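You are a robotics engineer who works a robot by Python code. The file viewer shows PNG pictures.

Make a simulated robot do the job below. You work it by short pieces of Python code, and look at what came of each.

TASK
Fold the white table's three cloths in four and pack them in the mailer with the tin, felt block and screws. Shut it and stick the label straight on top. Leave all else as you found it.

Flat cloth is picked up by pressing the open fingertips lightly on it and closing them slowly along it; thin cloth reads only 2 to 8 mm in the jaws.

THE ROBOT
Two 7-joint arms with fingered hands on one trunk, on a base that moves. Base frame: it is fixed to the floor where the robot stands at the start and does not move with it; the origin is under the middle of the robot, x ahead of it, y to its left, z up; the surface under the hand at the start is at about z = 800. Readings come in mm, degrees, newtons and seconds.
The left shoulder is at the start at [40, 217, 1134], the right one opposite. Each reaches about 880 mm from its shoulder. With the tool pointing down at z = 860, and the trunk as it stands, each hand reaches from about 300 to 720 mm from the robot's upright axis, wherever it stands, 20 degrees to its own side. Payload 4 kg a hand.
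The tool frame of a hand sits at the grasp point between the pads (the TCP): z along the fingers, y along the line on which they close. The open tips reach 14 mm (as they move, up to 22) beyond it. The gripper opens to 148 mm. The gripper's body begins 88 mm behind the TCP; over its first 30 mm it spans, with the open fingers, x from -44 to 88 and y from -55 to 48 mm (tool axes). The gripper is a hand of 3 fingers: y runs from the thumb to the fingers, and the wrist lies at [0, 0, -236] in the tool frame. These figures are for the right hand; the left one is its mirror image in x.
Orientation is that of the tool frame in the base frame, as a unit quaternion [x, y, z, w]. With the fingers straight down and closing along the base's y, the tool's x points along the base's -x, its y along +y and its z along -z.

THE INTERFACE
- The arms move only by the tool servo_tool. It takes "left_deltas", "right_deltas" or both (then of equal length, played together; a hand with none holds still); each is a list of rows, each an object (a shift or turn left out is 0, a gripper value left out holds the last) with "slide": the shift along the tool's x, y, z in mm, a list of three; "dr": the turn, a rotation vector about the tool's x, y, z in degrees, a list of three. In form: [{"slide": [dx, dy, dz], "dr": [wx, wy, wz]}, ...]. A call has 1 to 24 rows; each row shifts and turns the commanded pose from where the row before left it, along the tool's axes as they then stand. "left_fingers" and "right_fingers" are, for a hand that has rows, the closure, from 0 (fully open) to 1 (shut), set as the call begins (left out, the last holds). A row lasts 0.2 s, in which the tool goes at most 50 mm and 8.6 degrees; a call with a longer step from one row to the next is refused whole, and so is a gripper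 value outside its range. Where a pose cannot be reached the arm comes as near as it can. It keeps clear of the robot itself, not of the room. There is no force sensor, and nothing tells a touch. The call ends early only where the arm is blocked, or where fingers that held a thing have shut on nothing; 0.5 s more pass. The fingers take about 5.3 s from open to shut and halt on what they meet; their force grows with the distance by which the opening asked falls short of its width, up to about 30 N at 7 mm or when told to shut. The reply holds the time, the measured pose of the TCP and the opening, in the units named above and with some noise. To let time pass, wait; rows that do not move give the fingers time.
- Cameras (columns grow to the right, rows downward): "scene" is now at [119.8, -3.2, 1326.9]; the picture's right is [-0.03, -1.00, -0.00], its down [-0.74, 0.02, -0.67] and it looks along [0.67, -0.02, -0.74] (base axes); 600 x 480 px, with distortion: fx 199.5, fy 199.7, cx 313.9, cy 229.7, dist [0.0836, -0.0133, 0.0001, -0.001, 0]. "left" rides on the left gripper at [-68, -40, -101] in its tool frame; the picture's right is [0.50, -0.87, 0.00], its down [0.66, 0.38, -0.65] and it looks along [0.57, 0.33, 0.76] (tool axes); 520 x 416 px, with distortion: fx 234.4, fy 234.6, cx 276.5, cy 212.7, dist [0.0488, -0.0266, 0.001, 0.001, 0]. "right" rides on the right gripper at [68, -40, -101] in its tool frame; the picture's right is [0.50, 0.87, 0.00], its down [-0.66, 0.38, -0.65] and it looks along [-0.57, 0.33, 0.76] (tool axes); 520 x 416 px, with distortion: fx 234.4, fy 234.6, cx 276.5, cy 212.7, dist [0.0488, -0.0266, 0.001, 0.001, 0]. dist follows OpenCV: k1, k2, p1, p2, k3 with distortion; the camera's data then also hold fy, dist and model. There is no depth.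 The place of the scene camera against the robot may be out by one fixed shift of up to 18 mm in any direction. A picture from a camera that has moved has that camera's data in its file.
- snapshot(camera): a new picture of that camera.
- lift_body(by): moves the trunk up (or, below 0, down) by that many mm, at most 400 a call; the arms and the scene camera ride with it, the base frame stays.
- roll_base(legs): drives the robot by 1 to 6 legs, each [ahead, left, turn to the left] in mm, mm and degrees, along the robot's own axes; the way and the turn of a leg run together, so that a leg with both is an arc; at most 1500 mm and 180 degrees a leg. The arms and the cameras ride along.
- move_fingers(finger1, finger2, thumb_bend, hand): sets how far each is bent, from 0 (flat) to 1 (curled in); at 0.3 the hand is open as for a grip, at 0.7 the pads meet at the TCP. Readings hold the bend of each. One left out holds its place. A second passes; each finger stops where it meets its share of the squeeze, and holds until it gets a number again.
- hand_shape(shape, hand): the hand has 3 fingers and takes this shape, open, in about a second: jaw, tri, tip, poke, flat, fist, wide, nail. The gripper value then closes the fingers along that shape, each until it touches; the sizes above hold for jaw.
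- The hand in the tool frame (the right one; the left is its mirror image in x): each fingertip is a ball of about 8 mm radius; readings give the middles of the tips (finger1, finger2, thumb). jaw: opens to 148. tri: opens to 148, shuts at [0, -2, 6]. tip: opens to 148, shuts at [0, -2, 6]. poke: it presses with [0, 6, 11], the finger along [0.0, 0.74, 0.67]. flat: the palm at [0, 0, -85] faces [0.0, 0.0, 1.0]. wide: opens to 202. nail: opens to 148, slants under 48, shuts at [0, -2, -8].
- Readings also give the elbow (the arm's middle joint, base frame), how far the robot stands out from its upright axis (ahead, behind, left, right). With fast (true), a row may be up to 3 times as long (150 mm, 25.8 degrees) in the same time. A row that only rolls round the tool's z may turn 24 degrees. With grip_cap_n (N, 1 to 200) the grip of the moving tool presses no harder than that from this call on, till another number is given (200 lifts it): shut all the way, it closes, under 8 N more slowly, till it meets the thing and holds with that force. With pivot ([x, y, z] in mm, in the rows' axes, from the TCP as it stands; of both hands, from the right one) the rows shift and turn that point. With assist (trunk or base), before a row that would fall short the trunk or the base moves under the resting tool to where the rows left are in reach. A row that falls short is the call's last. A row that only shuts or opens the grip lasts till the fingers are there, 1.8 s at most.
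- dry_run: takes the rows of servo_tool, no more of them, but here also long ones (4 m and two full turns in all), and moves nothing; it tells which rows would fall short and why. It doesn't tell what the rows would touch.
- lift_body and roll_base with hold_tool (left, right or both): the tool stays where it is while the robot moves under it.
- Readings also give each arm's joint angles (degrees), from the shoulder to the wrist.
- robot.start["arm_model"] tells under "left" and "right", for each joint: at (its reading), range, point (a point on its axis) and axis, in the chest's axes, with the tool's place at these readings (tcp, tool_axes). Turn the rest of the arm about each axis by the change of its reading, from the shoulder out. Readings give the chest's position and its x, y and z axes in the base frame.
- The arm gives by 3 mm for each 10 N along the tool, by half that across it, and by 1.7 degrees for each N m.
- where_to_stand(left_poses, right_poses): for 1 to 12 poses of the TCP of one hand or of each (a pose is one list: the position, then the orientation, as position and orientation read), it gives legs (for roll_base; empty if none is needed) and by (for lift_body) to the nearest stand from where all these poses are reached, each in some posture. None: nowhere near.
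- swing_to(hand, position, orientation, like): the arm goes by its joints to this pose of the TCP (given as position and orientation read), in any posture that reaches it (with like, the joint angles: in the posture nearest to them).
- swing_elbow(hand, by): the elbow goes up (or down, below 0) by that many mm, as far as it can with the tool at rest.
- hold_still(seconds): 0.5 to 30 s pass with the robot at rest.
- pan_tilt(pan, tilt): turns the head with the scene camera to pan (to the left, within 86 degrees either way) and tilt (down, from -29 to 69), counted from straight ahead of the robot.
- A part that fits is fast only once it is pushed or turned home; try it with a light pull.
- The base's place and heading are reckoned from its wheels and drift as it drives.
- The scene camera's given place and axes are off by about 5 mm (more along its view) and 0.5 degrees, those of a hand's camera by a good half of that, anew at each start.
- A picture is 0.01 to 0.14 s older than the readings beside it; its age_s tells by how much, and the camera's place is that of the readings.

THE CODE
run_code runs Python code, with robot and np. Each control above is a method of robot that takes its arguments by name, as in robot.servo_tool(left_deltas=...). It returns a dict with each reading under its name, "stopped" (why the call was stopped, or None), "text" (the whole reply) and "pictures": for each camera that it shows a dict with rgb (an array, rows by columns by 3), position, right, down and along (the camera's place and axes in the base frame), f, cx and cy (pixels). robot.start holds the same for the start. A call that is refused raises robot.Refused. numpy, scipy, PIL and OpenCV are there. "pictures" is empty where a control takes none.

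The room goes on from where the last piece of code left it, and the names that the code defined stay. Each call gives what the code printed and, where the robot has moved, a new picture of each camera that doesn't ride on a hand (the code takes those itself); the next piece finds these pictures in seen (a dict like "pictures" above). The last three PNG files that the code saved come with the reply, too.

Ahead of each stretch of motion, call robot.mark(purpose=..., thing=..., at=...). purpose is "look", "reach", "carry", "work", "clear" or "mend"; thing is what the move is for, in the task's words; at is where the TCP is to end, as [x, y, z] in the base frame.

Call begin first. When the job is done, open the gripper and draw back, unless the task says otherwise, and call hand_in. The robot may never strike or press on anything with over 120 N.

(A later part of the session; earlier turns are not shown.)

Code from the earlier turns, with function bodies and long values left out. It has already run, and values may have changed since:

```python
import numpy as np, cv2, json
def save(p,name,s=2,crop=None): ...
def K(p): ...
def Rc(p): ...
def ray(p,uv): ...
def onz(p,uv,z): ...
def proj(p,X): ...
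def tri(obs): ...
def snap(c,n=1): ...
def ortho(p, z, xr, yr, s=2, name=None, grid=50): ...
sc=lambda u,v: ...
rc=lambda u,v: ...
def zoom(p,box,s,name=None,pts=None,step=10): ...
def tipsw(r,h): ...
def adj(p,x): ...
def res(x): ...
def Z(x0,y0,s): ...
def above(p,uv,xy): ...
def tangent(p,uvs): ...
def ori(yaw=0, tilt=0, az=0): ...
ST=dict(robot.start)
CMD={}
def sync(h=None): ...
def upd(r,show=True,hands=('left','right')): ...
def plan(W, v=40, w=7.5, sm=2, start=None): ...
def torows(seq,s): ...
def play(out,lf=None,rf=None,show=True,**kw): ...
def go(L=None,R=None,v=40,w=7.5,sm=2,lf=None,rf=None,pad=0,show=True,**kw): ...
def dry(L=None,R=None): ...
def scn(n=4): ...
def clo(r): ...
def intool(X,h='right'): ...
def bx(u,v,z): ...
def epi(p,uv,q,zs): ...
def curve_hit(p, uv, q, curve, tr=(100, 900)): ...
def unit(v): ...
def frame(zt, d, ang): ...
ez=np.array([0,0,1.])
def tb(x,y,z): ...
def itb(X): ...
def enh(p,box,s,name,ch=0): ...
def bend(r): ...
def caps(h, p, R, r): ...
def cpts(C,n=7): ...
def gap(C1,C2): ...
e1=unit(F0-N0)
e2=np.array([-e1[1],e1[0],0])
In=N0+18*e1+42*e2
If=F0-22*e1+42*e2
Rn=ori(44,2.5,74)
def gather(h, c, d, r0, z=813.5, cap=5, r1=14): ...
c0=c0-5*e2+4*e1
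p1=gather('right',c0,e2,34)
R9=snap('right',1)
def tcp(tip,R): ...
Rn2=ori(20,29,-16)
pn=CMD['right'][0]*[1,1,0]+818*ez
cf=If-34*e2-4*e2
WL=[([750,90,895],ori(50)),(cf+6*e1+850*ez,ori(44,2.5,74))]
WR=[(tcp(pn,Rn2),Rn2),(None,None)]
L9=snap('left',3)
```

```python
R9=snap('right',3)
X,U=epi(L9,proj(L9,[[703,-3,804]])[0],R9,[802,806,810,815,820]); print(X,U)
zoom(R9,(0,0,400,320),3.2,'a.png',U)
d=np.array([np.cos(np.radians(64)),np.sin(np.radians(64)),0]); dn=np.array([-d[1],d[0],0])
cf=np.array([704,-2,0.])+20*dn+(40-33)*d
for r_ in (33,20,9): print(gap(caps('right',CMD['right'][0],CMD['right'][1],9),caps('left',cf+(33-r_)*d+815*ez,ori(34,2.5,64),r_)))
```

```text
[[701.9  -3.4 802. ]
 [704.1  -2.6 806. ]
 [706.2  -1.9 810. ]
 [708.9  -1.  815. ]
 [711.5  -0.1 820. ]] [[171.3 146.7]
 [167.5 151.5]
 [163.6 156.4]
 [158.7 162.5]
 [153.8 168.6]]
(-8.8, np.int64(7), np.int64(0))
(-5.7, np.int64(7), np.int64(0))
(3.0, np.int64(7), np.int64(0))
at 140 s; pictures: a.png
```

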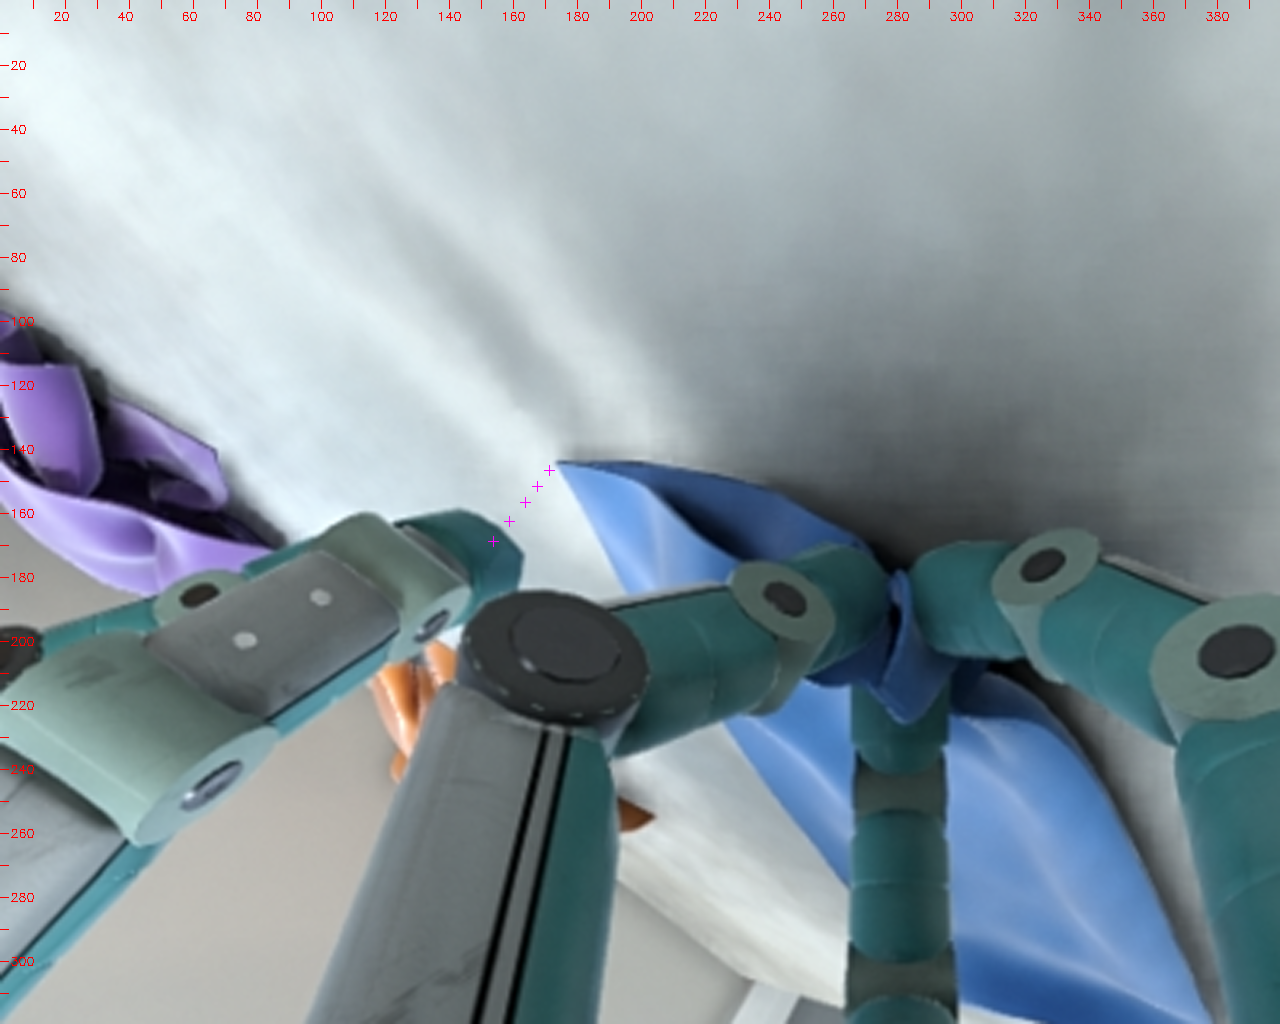

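```python
def dirv(a_): return np.array([np.cos(np.radians(a_)),np.sin(np.radians(a_)),0])
K0=np.array([702,-3,0.])
for (ry,rt,raz,sh) in ((20,29,-16,0),(20,36,-25,0),(30,36,-30,6),(25,40,-35,6)):
    Rr=ori(ry,rt,raz); pr=tcp(pn-sh*e1+2*ez,Rr)
    for az,lat,ins in ((64,20,40),(64,16,40),(80,20,40),(95,24,38),(105,28,34)):
        I=K0+lat*dirv(152)+ins*dirv(62); d=dirv(az)
        print((ry,rt,raz,sh),(az,lat,ins),[gap(caps('right',pr,Rr,9),caps('left',I-r_*d+815*ez,ori(az-30,2.5,az),r_))[0] for r_ in (33,20,9)])
```

```text
(20, 29, -16, 0) (64, 20, 40) [-7.9, -5.9, 2.1]
(20, 29, -16, 0) (64, 16, 40) [-4.2, -1.9, 5.6]
(20, 29, -16, 0) (80, 20, 40) [12.5, 10.4, 10.3]
(20, 29, -16, 0) (95, 24, 38) [30.0, 22.4, 19.2]
(20, 29, -16, 0) (105, 28, 34) [33.3, 29.4, 23.5]
(20, 36, -25, 0) (64, 20, 40) [0.2, -0.9, 4.3]
(20, 36, -25, 0) (64, 16, 40) [3.8, 3.0, 8.1]
(20, 36, -25, 0) (80, 20, 40) [21.5, 16.6, 14.6]
(20, 36, -25, 0) (95, 24, 38) [38.6, 30.7, 24.6]
(20, 36, -25, 0) (105, 28, 34) [35.9, 32.0, 29.0]
(30, 36, -30, 6) (64, 20, 40) [6.1, 3.6, 6.8]
(30, 36, -30, 6) (64, 16, 40) [9.6, 7.4, 10.7]
(30, 36, -30, 6) (80, 20, 40) [27.2, 21.8, 18.4]
(30, 36, -30, 6) (95, 24, 38) [44.1, 34.7, 28.9]
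(30, 36, -30, 6) (105, 28, 34) [45.9, 42.1, 34.1]
(25, 40, -35, 6) (64, 20, 40) [10.8, 6.9, 9.8]
(25, 40, -35, 6) (64, 16, 40) [13.8, 10.8, 13.8]
(25, 40, -35, 6) (80, 20, 40) [33.0, 25.4, 21.7]
(25, 40, -35, 6) (95, 24, 38) [49.9, 40.5, 32.5]
(25, 40, -35, 6) (105, 28, 34) [44.4, 40.6, 37.5]
at 140 s; pictures: none, as the robot has not moved
```

```python
az=88; I=K0+22*dirv(152)+39*dirv(62); d=dirv(az); cf=I-33*d
robot.mark(purpose='reach',thing='blue cloth',at=(cf+814*ez).tolist())
go(L=[(cf+835*ez,ori(az-30,2.5,az))],v=20,sm=1)
p1=gather('left',cf,d,33,z=814.5,r1=17)
zoom(p1,(160,80,420,300),4,'a.png'); L9=snap('left',1); zoom(L9,(160,80,420,300),4,'b.png'); R9=snap('right',1); zoom(R9,(0,0,400,320),3,'c.png')
```

```text
t=140.7 left p=[700.0, 8.9, 836.3] err=[0.3 0.1 1.3] ang=0.2 w=52.5 bend=[0.56, 0.56, 0.56] q=[84.5, 16.7, -93.6, 88.5, -129.4, 105.2, 11.1] el=[598.0, 259.0, 1104.0]
t=142.1 left p=[699.7, 8.7, 815.9] err=[-0.  -0.1  1.4] ang=0.1 w=52.5 bend=[0.56, 0.56, 0.56] q=[82.5, 16.4, -94.3, 87.6, -130.4, 103.4, 11.5] el=[597.0, 257.0, 1091.0]
touch 3 [811.9 809.1 809.4]
t=143.9 left p=[700.0, 24.6, 816.2] err=[-0.3 -0.2  1.7] ang=0.1 w=14.3 bend=[0.7, 0.7, 0.67] q=[82.6, 18.8, -94.5, 89.4, -130.3, 103.1, 11.1] el=[595.0, 272.0, 1092.0]
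t=146.1 left p=[700.0, 25.9, 819.1] err=[-0.4 -0.9  3.1] ang=0.1 w=0.0 bend=[0.69, 0.68, 0.7] q=[82.9, 19.0, -94.4, 89.7, -130.1, 103.3, 11.0] el=[595.0, 274.0, 1094.0]
[[-6.6, 3.5, 8.5], [8.7, 4.6, 8.5], [0.1, -7.1, 8.9]]
at 146 s; pictures: scene, a.png, b.png, c.png
```

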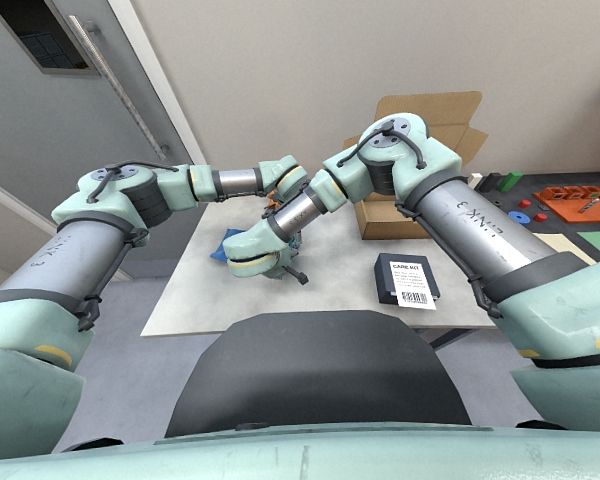

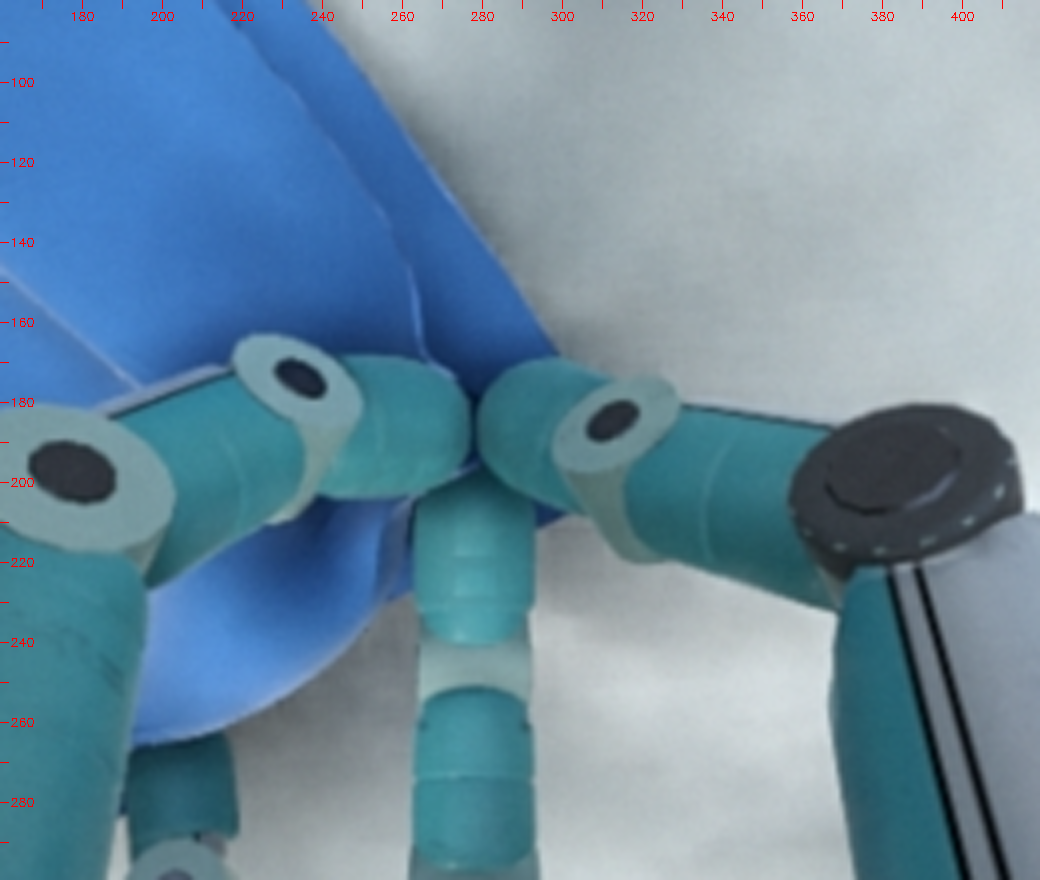

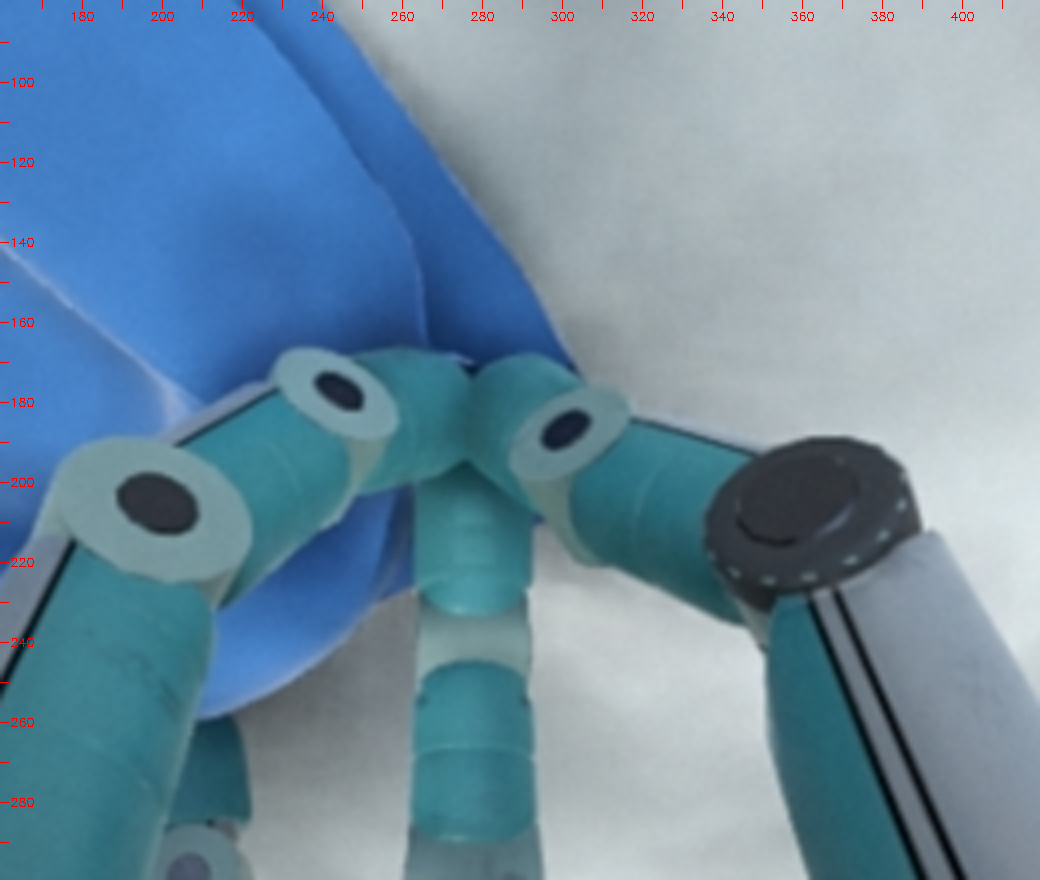

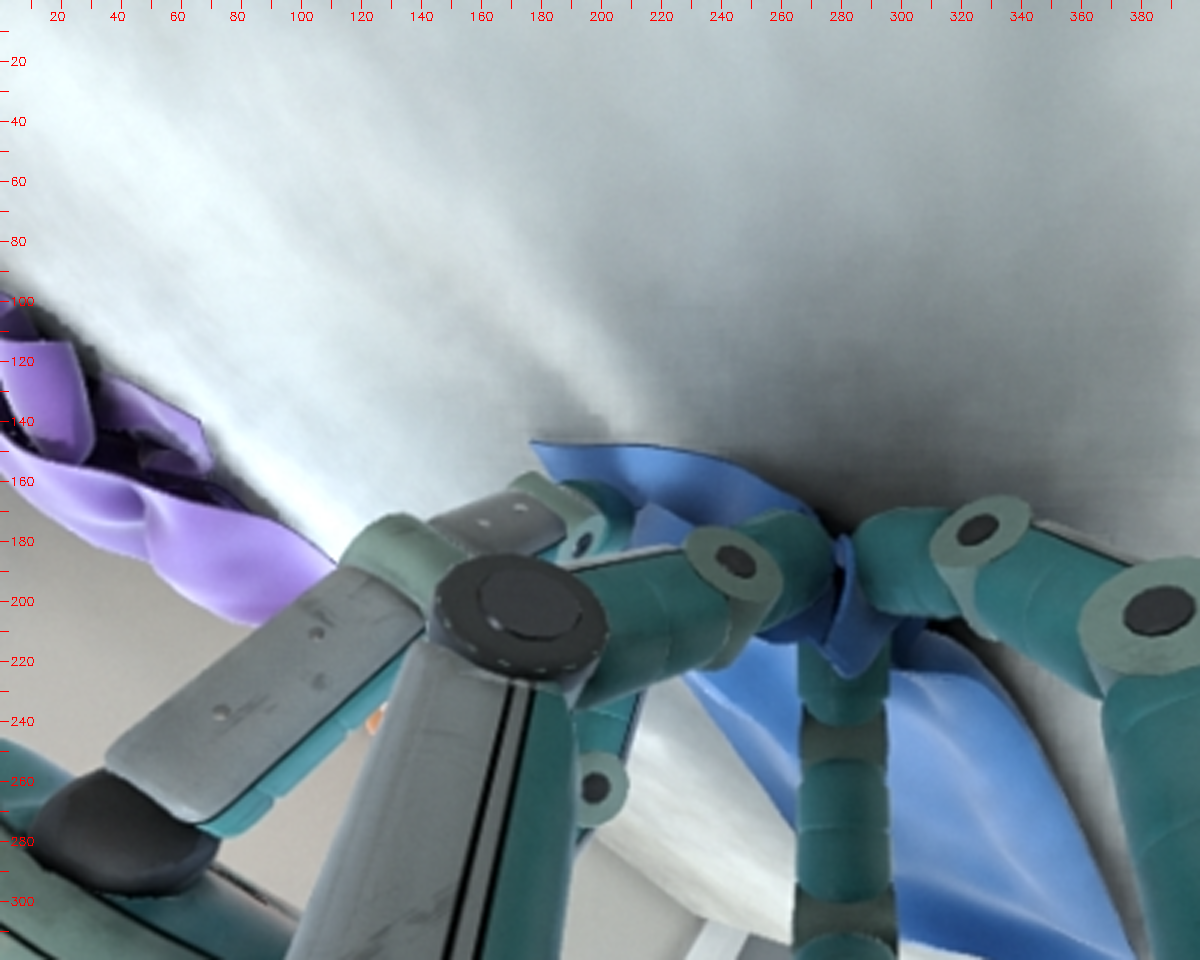

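```python
go(L=[(CMD['left'][0]+[2,0,22],None)],v=12)
L9=snap('left',2); zoom(L9,(120,40,440,320),3.3,'b.png'); R9=snap('right',2); zoom(R9,(60,60,400,320),3.3,'c.png');ortho(L9,804,(580,800),(-60,140),5,'a.png',20)
```

```text
t=148.0 left p=[702.4, 27.0, 839.1] err=[0.  0.2 1.1] ang=0.1 w=0.0 bend=[0.69, 0.68, 0.7] q=[85.1, 19.3, -94.1, 90.0, -128.7, 104.8, 10.1] el=[596.0, 275.0, 1108.0]
at 149 s; pictures: scene, b.png, c.png, a.png
```

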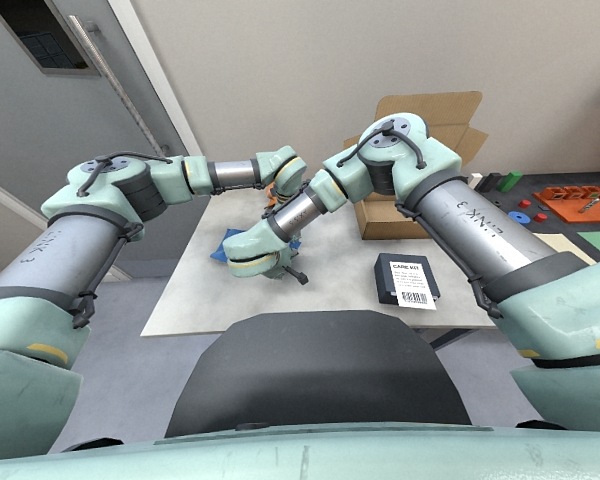

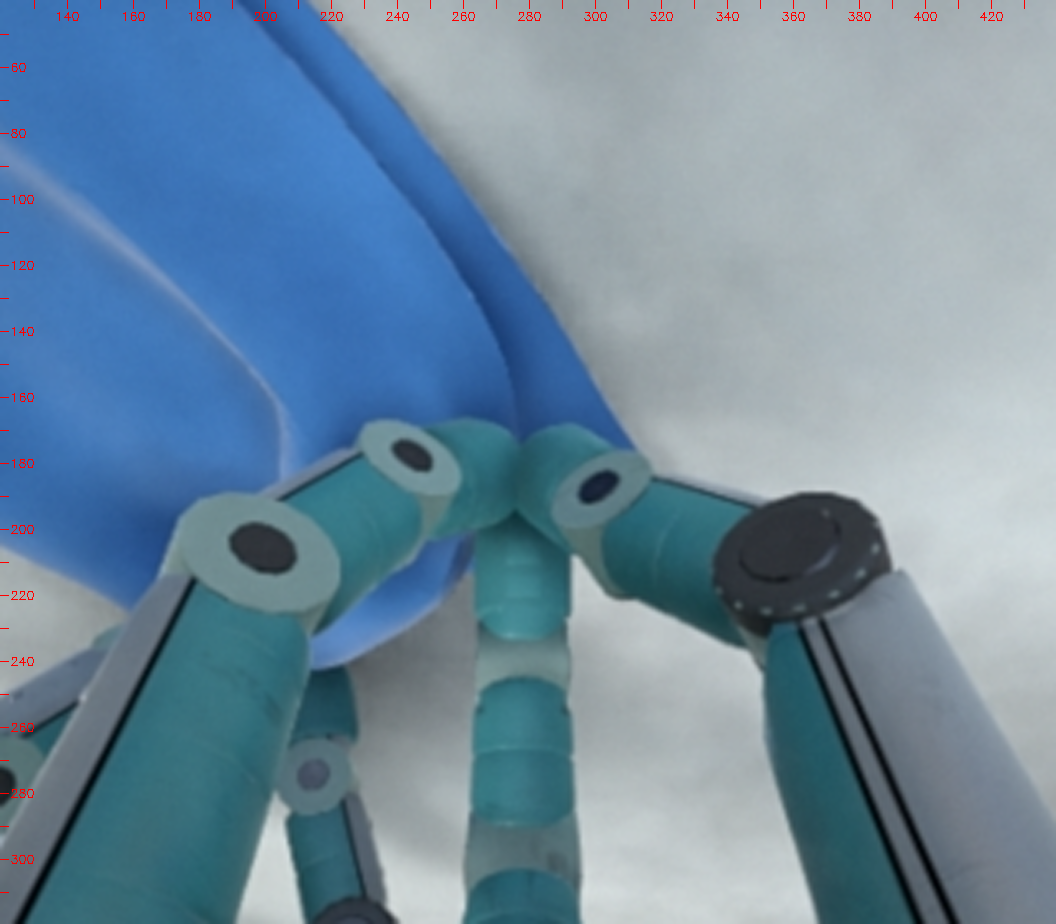

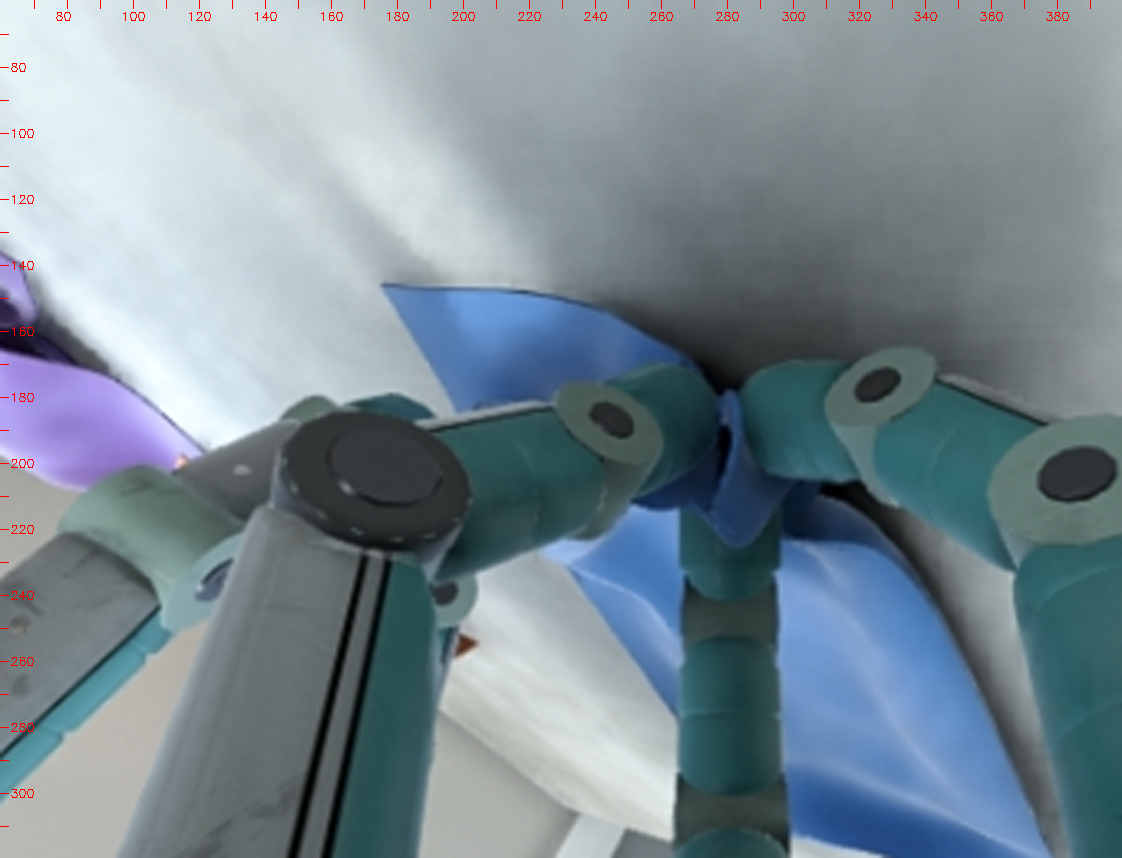

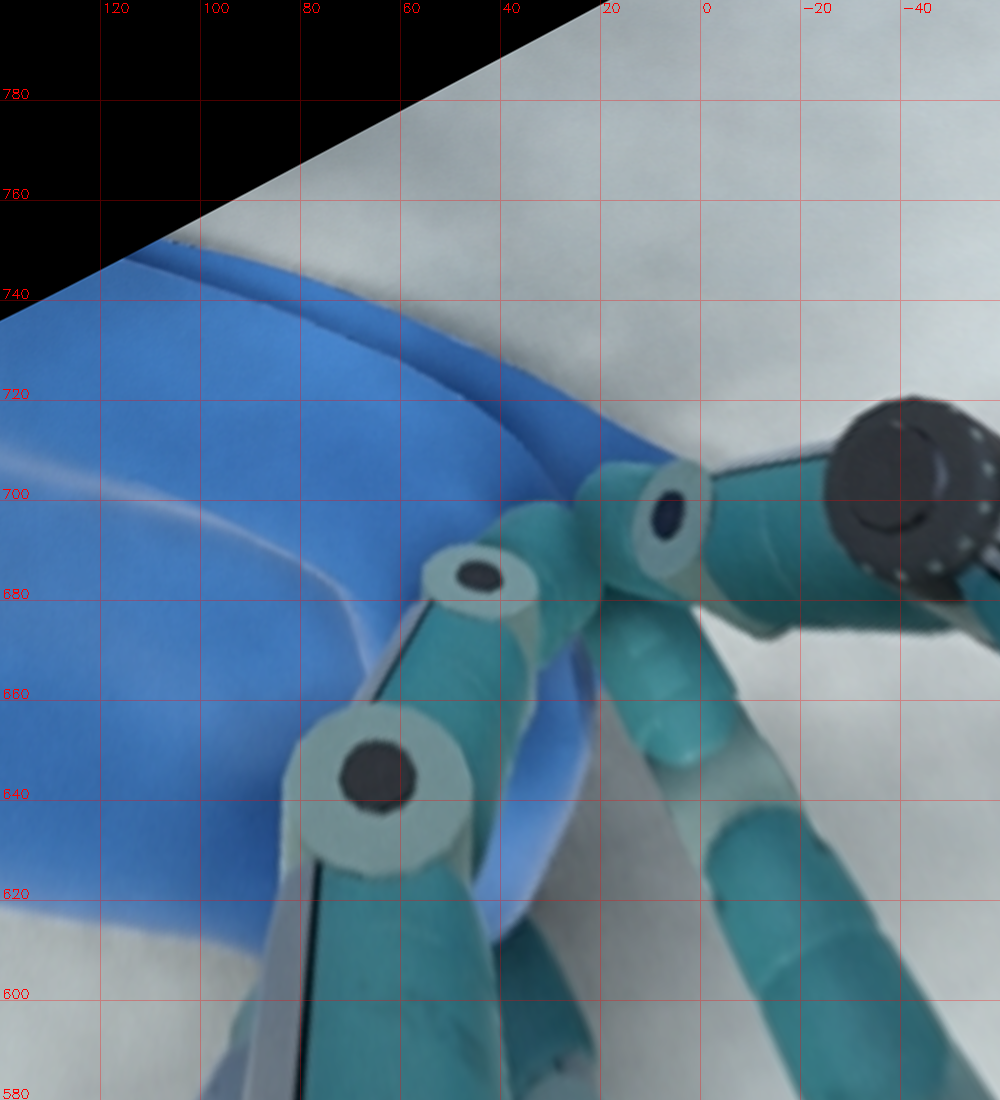

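```python
robot.mark(purpose='mend',thing='blue cloth',at=[700,10,812])
go(L=[([703,14,845],None)],v=3,sm=1,lf=clo(33),grip_cap_n=200,pad=4)
L9=snap('left',3); zoom(L9,(120,40,440,320),3.3,'b.png'); R9=snap('right',3); zoom(R9,(60,60,400,320),3.3,'c.png');ortho(L9,804,(580,800),(-60,140),5,'a.png',20)
```

```text
t=150.6 left p=[702.7, 14.6, 846.5] err=[-0.3  0.6  1.5] ang=0.1 w=50.4 bend=[0.57, 0.57, 0.56] q=[85.9, 17.5, -93.9, 88.8, -128.2, 105.4, 10.3] el=[598.0, 264.0, 1112.0]
at 151 s; pictures: scene, b.png, c.png, a.png
```

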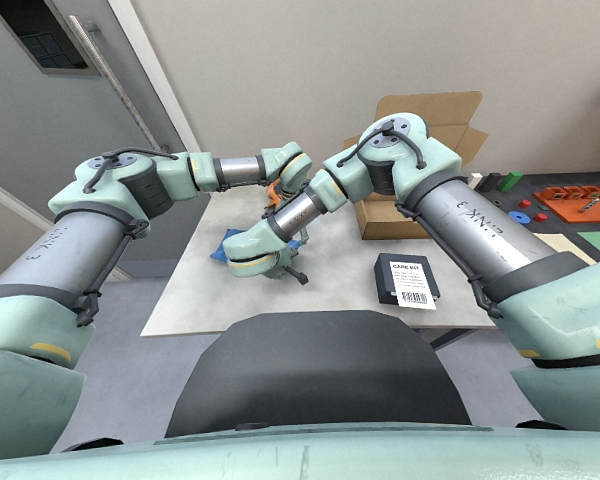

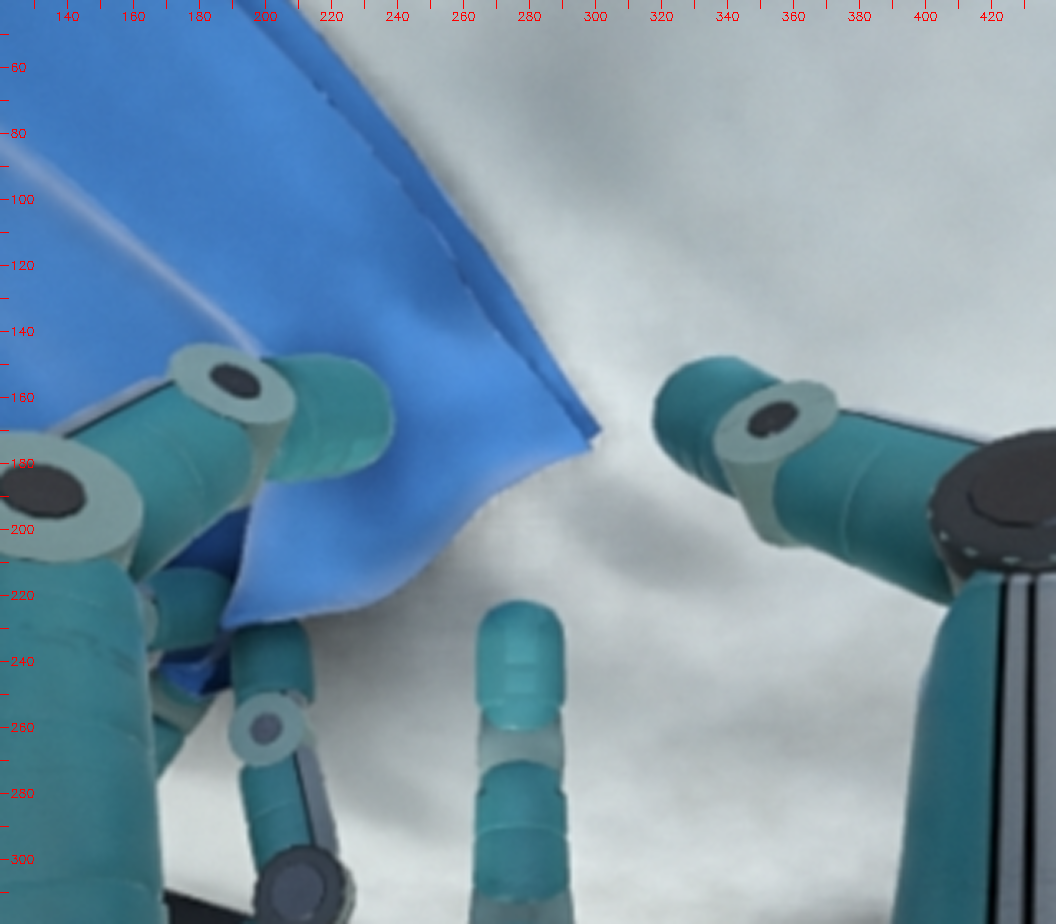

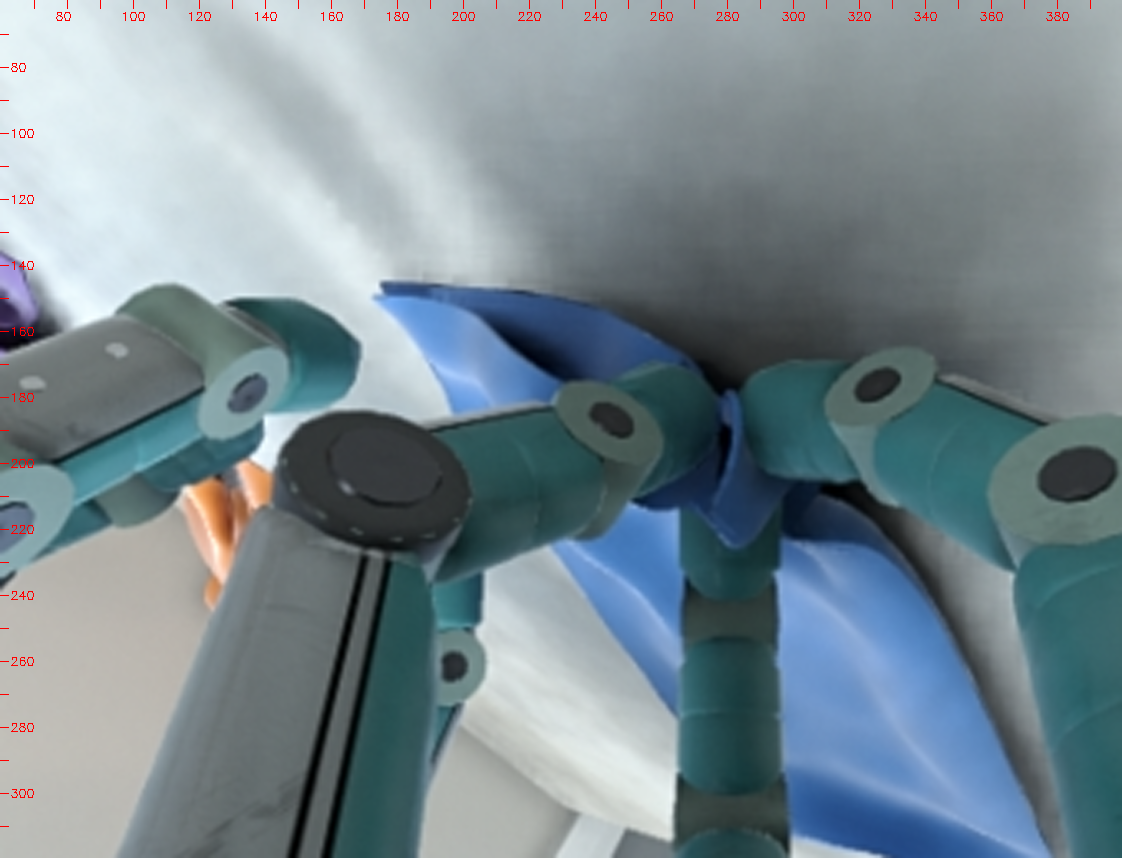

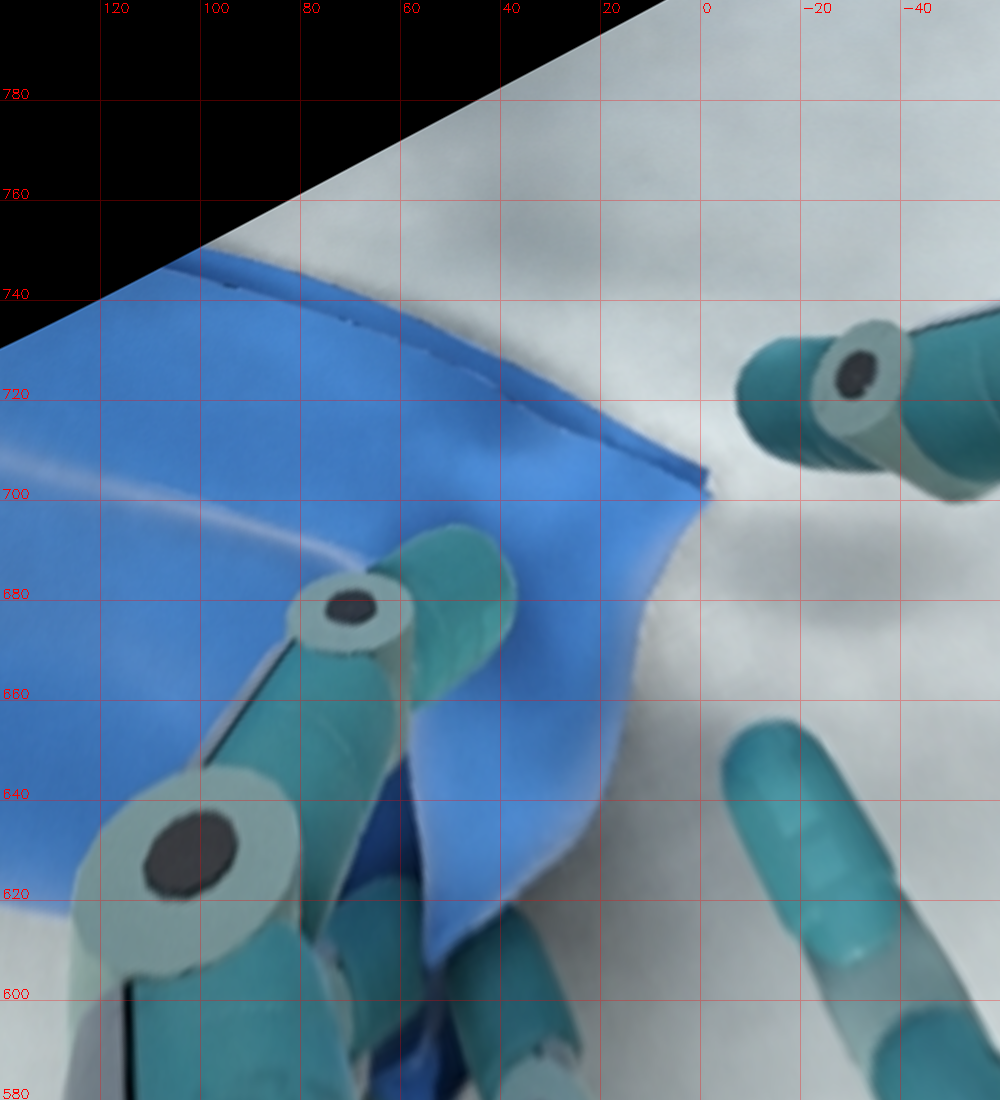

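```python
cf=cf+[0,2,0]
go(L=[(cf+830*ez,None)],v=20,sm=1,show=False)
p1=gather('left',cf,d,33,z=811.5,r1=17)
zoom(p1,(160,80,420,300),4,'a.png')
go(L=[(CMD['left'][0]+[2,0,22],None)],v=12)
L9=snap('left',1); zoom(L9,(120,40,440,320),3.3,'b.png'); R9=snap('right',1); zoom(R9,(60,60,400,320),3.3,'c.png')
```

```text
t=152.5 left p=[699.4, 11.0, 815.3] err=[-0.3  0.2  3.8] ang=0.2 w=50.8 bend=[0.57, 0.57, 0.56] q=[82.6, 16.8, -94.7, 87.8, -129.9, 102.7, 11.7] el=[597.0, 260.0, 1092.0]
touch 3 [810.8 809.7 808.2]
t=154.3 left p=[700.1, 27.2, 813.4] err=[-0.2  0.4  1.9] ang=0.1 w=17.1 bend=[0.72, 0.7, 0.66] q=[82.6, 19.1, -95.0, 89.5, -129.9, 102.3, 11.3] el=[594.0, 274.0, 1092.0]
t=155.7 left p=[699.6, 29.1, 814.8] err=[-0.8  0.3  1.8] ang=0.1 w=11.2 bend=[0.71, 0.69, 0.68] q=[82.7, 19.4, -95.0, 89.9, -129.9, 102.4, 11.4] el=[594.0, 277.0, 1093.0]
[[-7.6, 2.8, 2.4], [9.8, 6.4, 4.0], [-0.2, -8.3, 3.5]]
t=156.8 left p=[701.5, 29.1, 836.8] err=[-0.9  0.3  1.8] ang=0.1 w=10.8 bend=[0.71, 0.69, 0.68] q=[85.1, 19.6, -94.6, 90.4, -128.4, 104.1, 10.5] el=[596.0, 277.1, 1108.0]
at 157 s; pictures: scene, a.png, b.png, c.png
```

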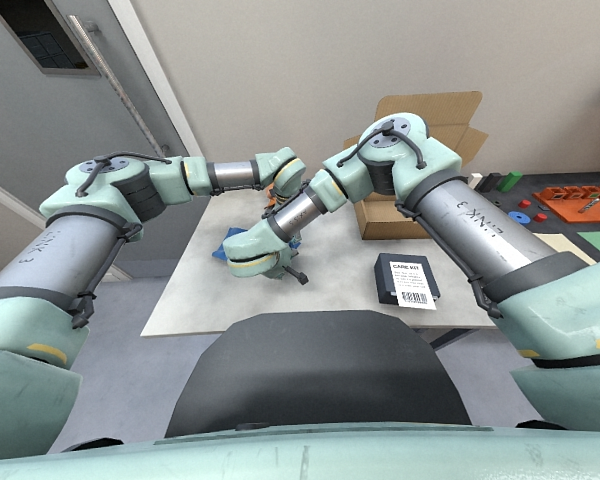

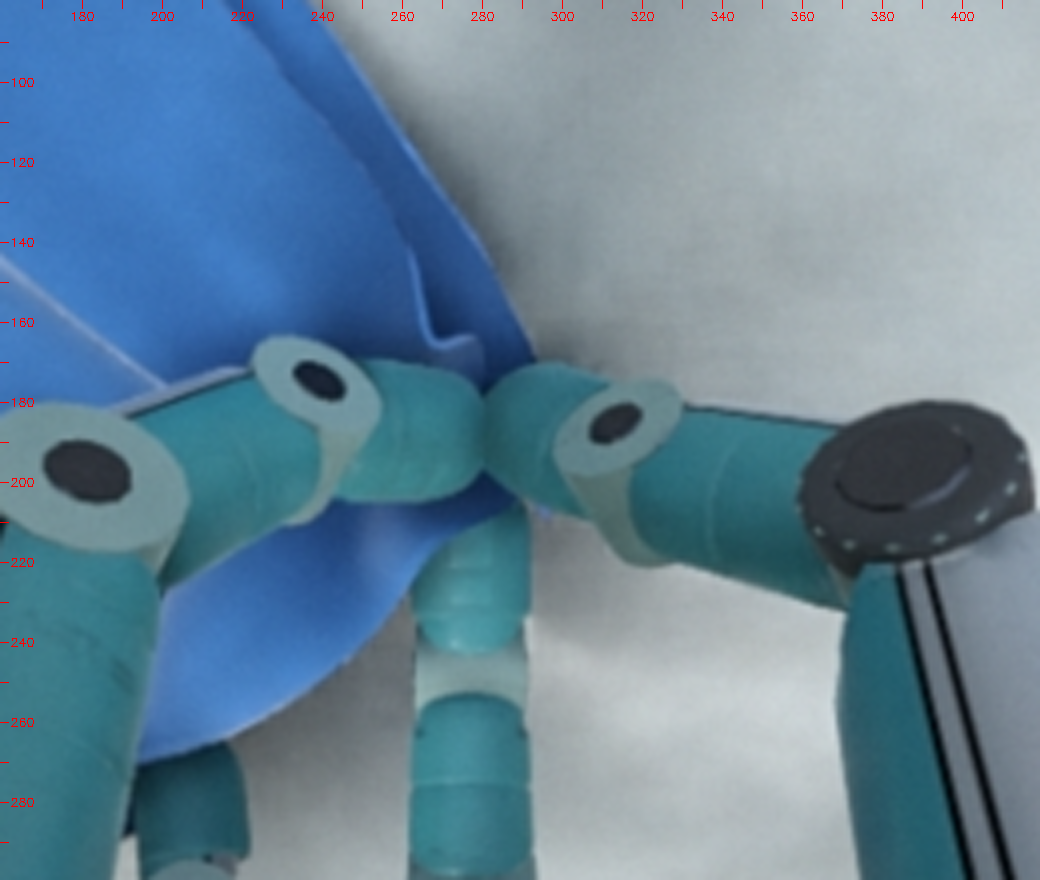

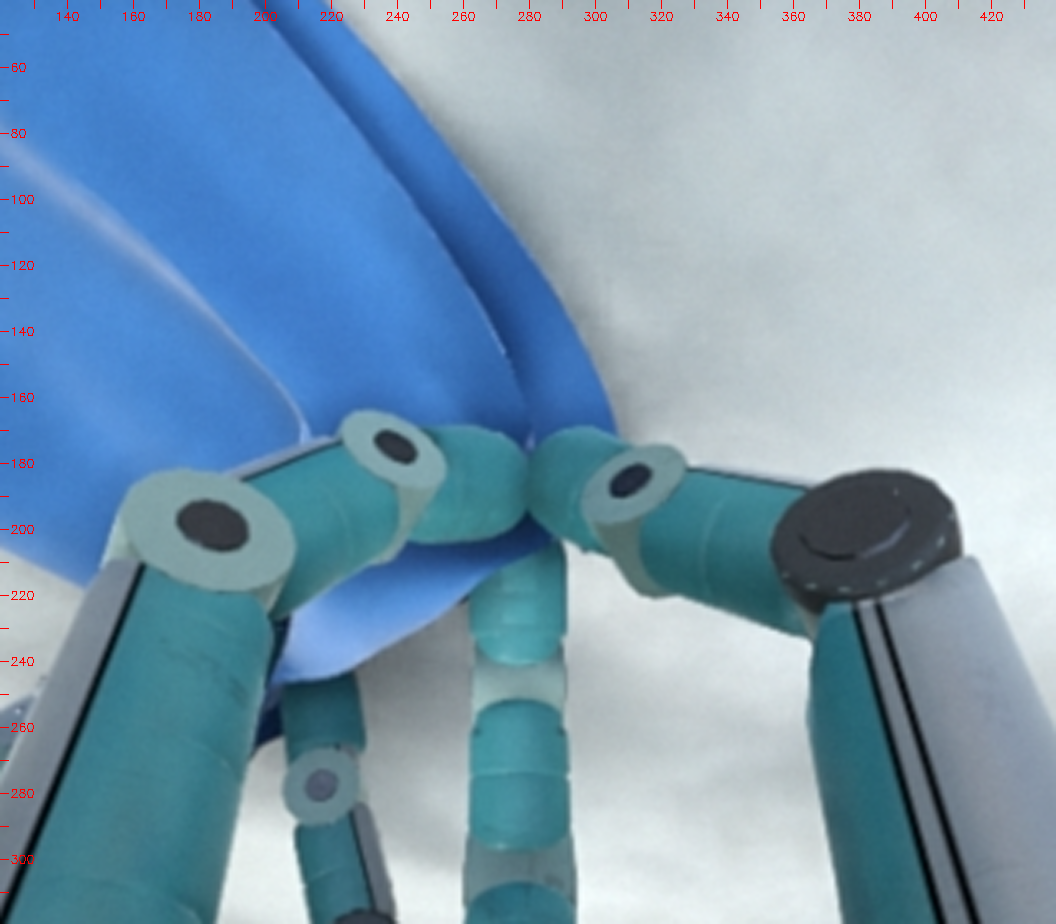

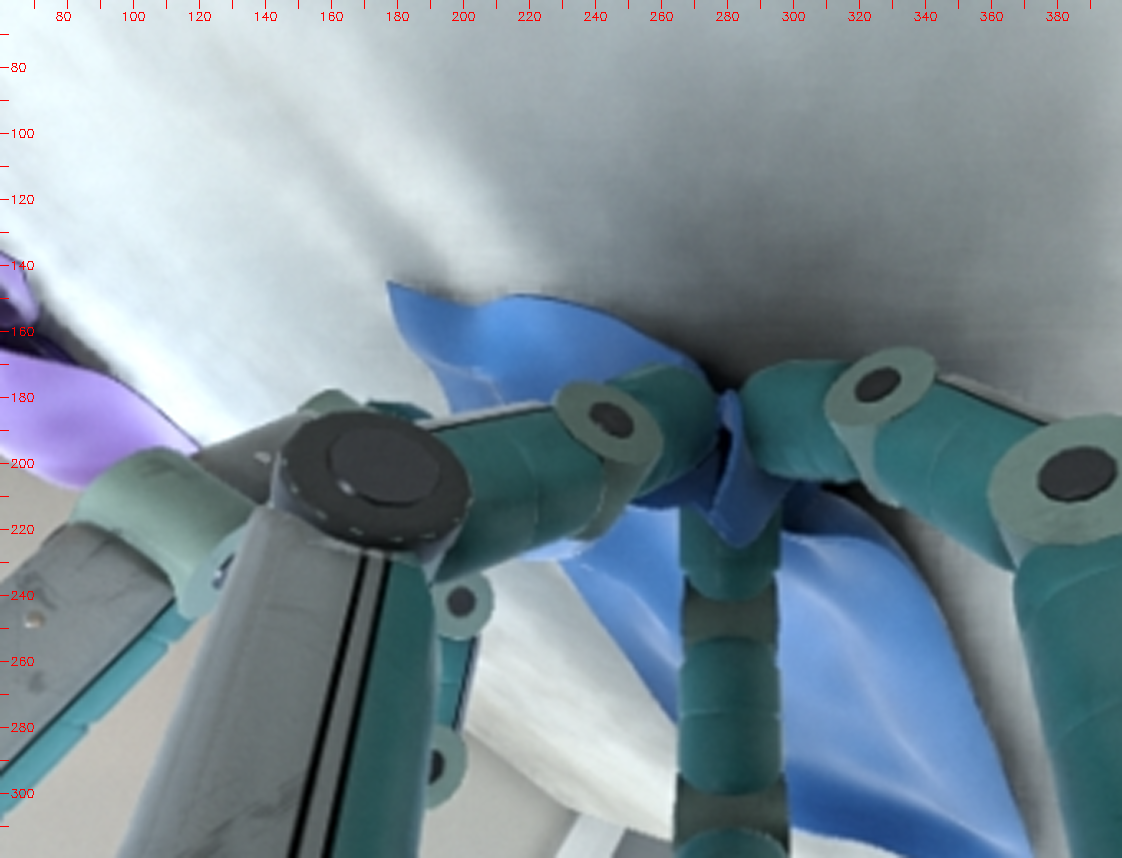

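```python
az=90; d=dirv(az); cf=K0+[1,1,0]+13*dirv(152)+35*dirv(62); print(cf)
for r_ in (29,19,9): print(gap(caps('right',CMD['right'][0],CMD['right'][1],9),caps('left',cf+(29-r_)*d+813*ez,ori(az-30),r_)))
go(L=[([702,26,826],None)],v=12,sm=1,show=False)
go(L=[(cf+832*ez,ori(az-30,1.5,-30))],v=2,sm=0,lf=clo(29),grip_cap_n=200,pad=3)
L9=snap('left',2); ortho(L9,804,(620,780),(-40,120),5,'a.png',20); print(tipsw(ST,'left'))
```

```text
[708.  35.   0.]
(15.7, np.int64(7), np.int64(0))
(15.6, np.int64(7), np.int64(0))
(18.1, np.int64(7), np.int64(0))
t=159.5 left p=[707.8, 35.9, 833.5] err=[-0.2  0.9  1.5] ang=0.2 w=42.0 bend=[0.59, 0.59, 0.58] q=[83.6, 22.3, -92.7, 91.8, -129.0, 101.4, 12.6] el=[591.0, 295.1, 1100.0]
[[708.8  64.5 827.9]
 [682.8  21.  827.1]
 [732.9  21.5 828.1]]
at 160 s; pictures: scene, a.png
```

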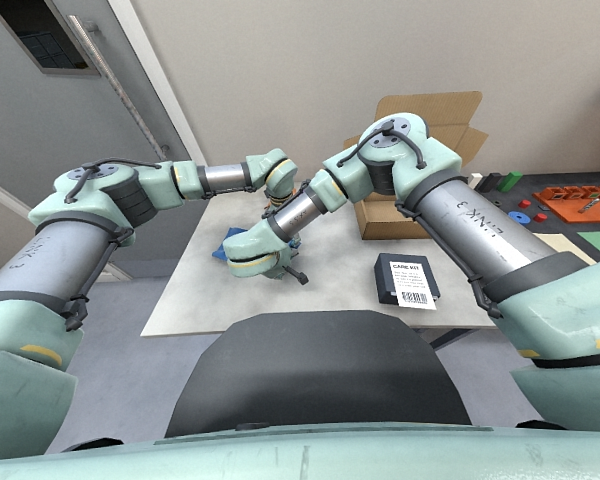

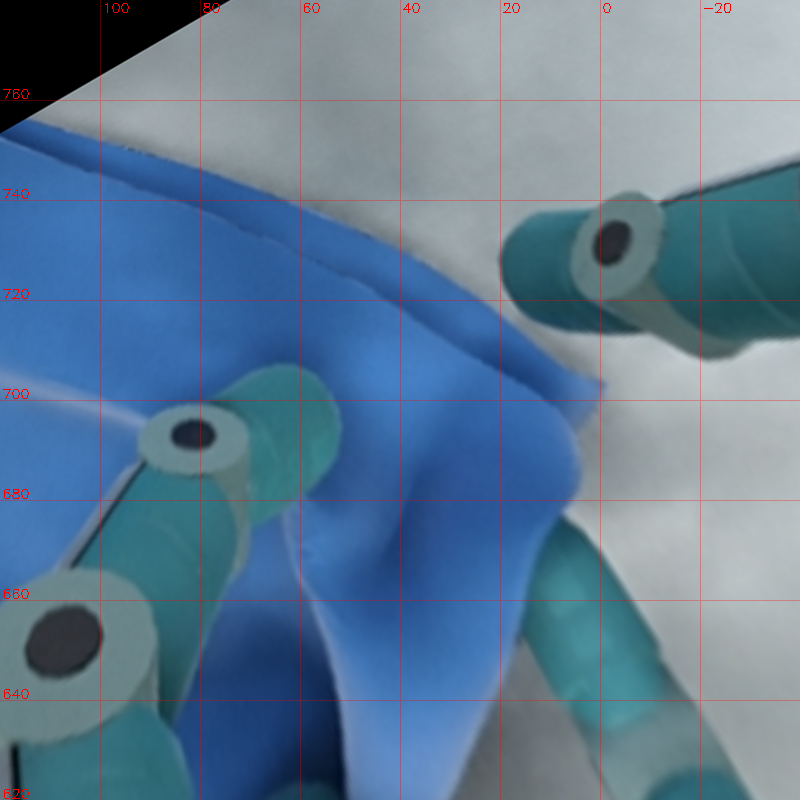

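```python
go(L=[(cf+810.5*ez,None)],v=10); print(tipsw(ST,'left'))
L9=snap('left',1); zoom(L9,(160,80,420,300),4,'a.png')
go(L=[(cf+19*d+811*ez,None)],v=2.6,sm=0,lf=1.0,grip_cap_n=9,pad=2); print(ST['left_fingertips'])
go(L=[(CMD['left'][0]+[0,0,24],None)],v=12)
L9=snap('left',1); zoom(L9,(120,40,440,320),3.3,'b.png'); R9=snap('right',1); zoom(R9,(60,60,400,320),3.3,'c.png')
```

```text
t=164.4 left p=[707.6, 35.4, 815.8] err=[-0.4  0.4  5.3] ang=0.3 w=43.4 bend=[0.59, 0.59, 0.58] q=[81.7, 21.9, -93.2, 90.7, -129.9, 99.8, 12.9] el=[590.0, 292.0, 1088.0]
[[706.8  64.6 810.1]
 [683.9  21.  810.8]
 [732.7  21.  810.4]]
t=167.4 left p=[708.7, 54.0, 816.0] err=[ 0.7 -0.   5. ] ang=0.3 w=1.0 bend=[0.69, 0.69, 0.7] q=[81.8, 24.8, -93.2, 92.6, -129.8, 99.1, 12.1] el=[585.0, 310.0, 1089.0]
[[-8.6, 6.7, 5.6], [8.0, 5.4, 5.9], [-0.3, -8.0, 7.0]]
t=168.6 left p=[707.3, 55.2, 836.5] err=[-0.7  1.2  1.5] ang=0.1 w=1.0 bend=[0.69, 0.7, 0.7] q=[84.0, 25.2, -92.9, 93.8, -128.4, 101.0, 11.8] el=[586.0, 312.0, 1103.0]
at 169 s; pictures: scene, a.png, b.png, c.png
```

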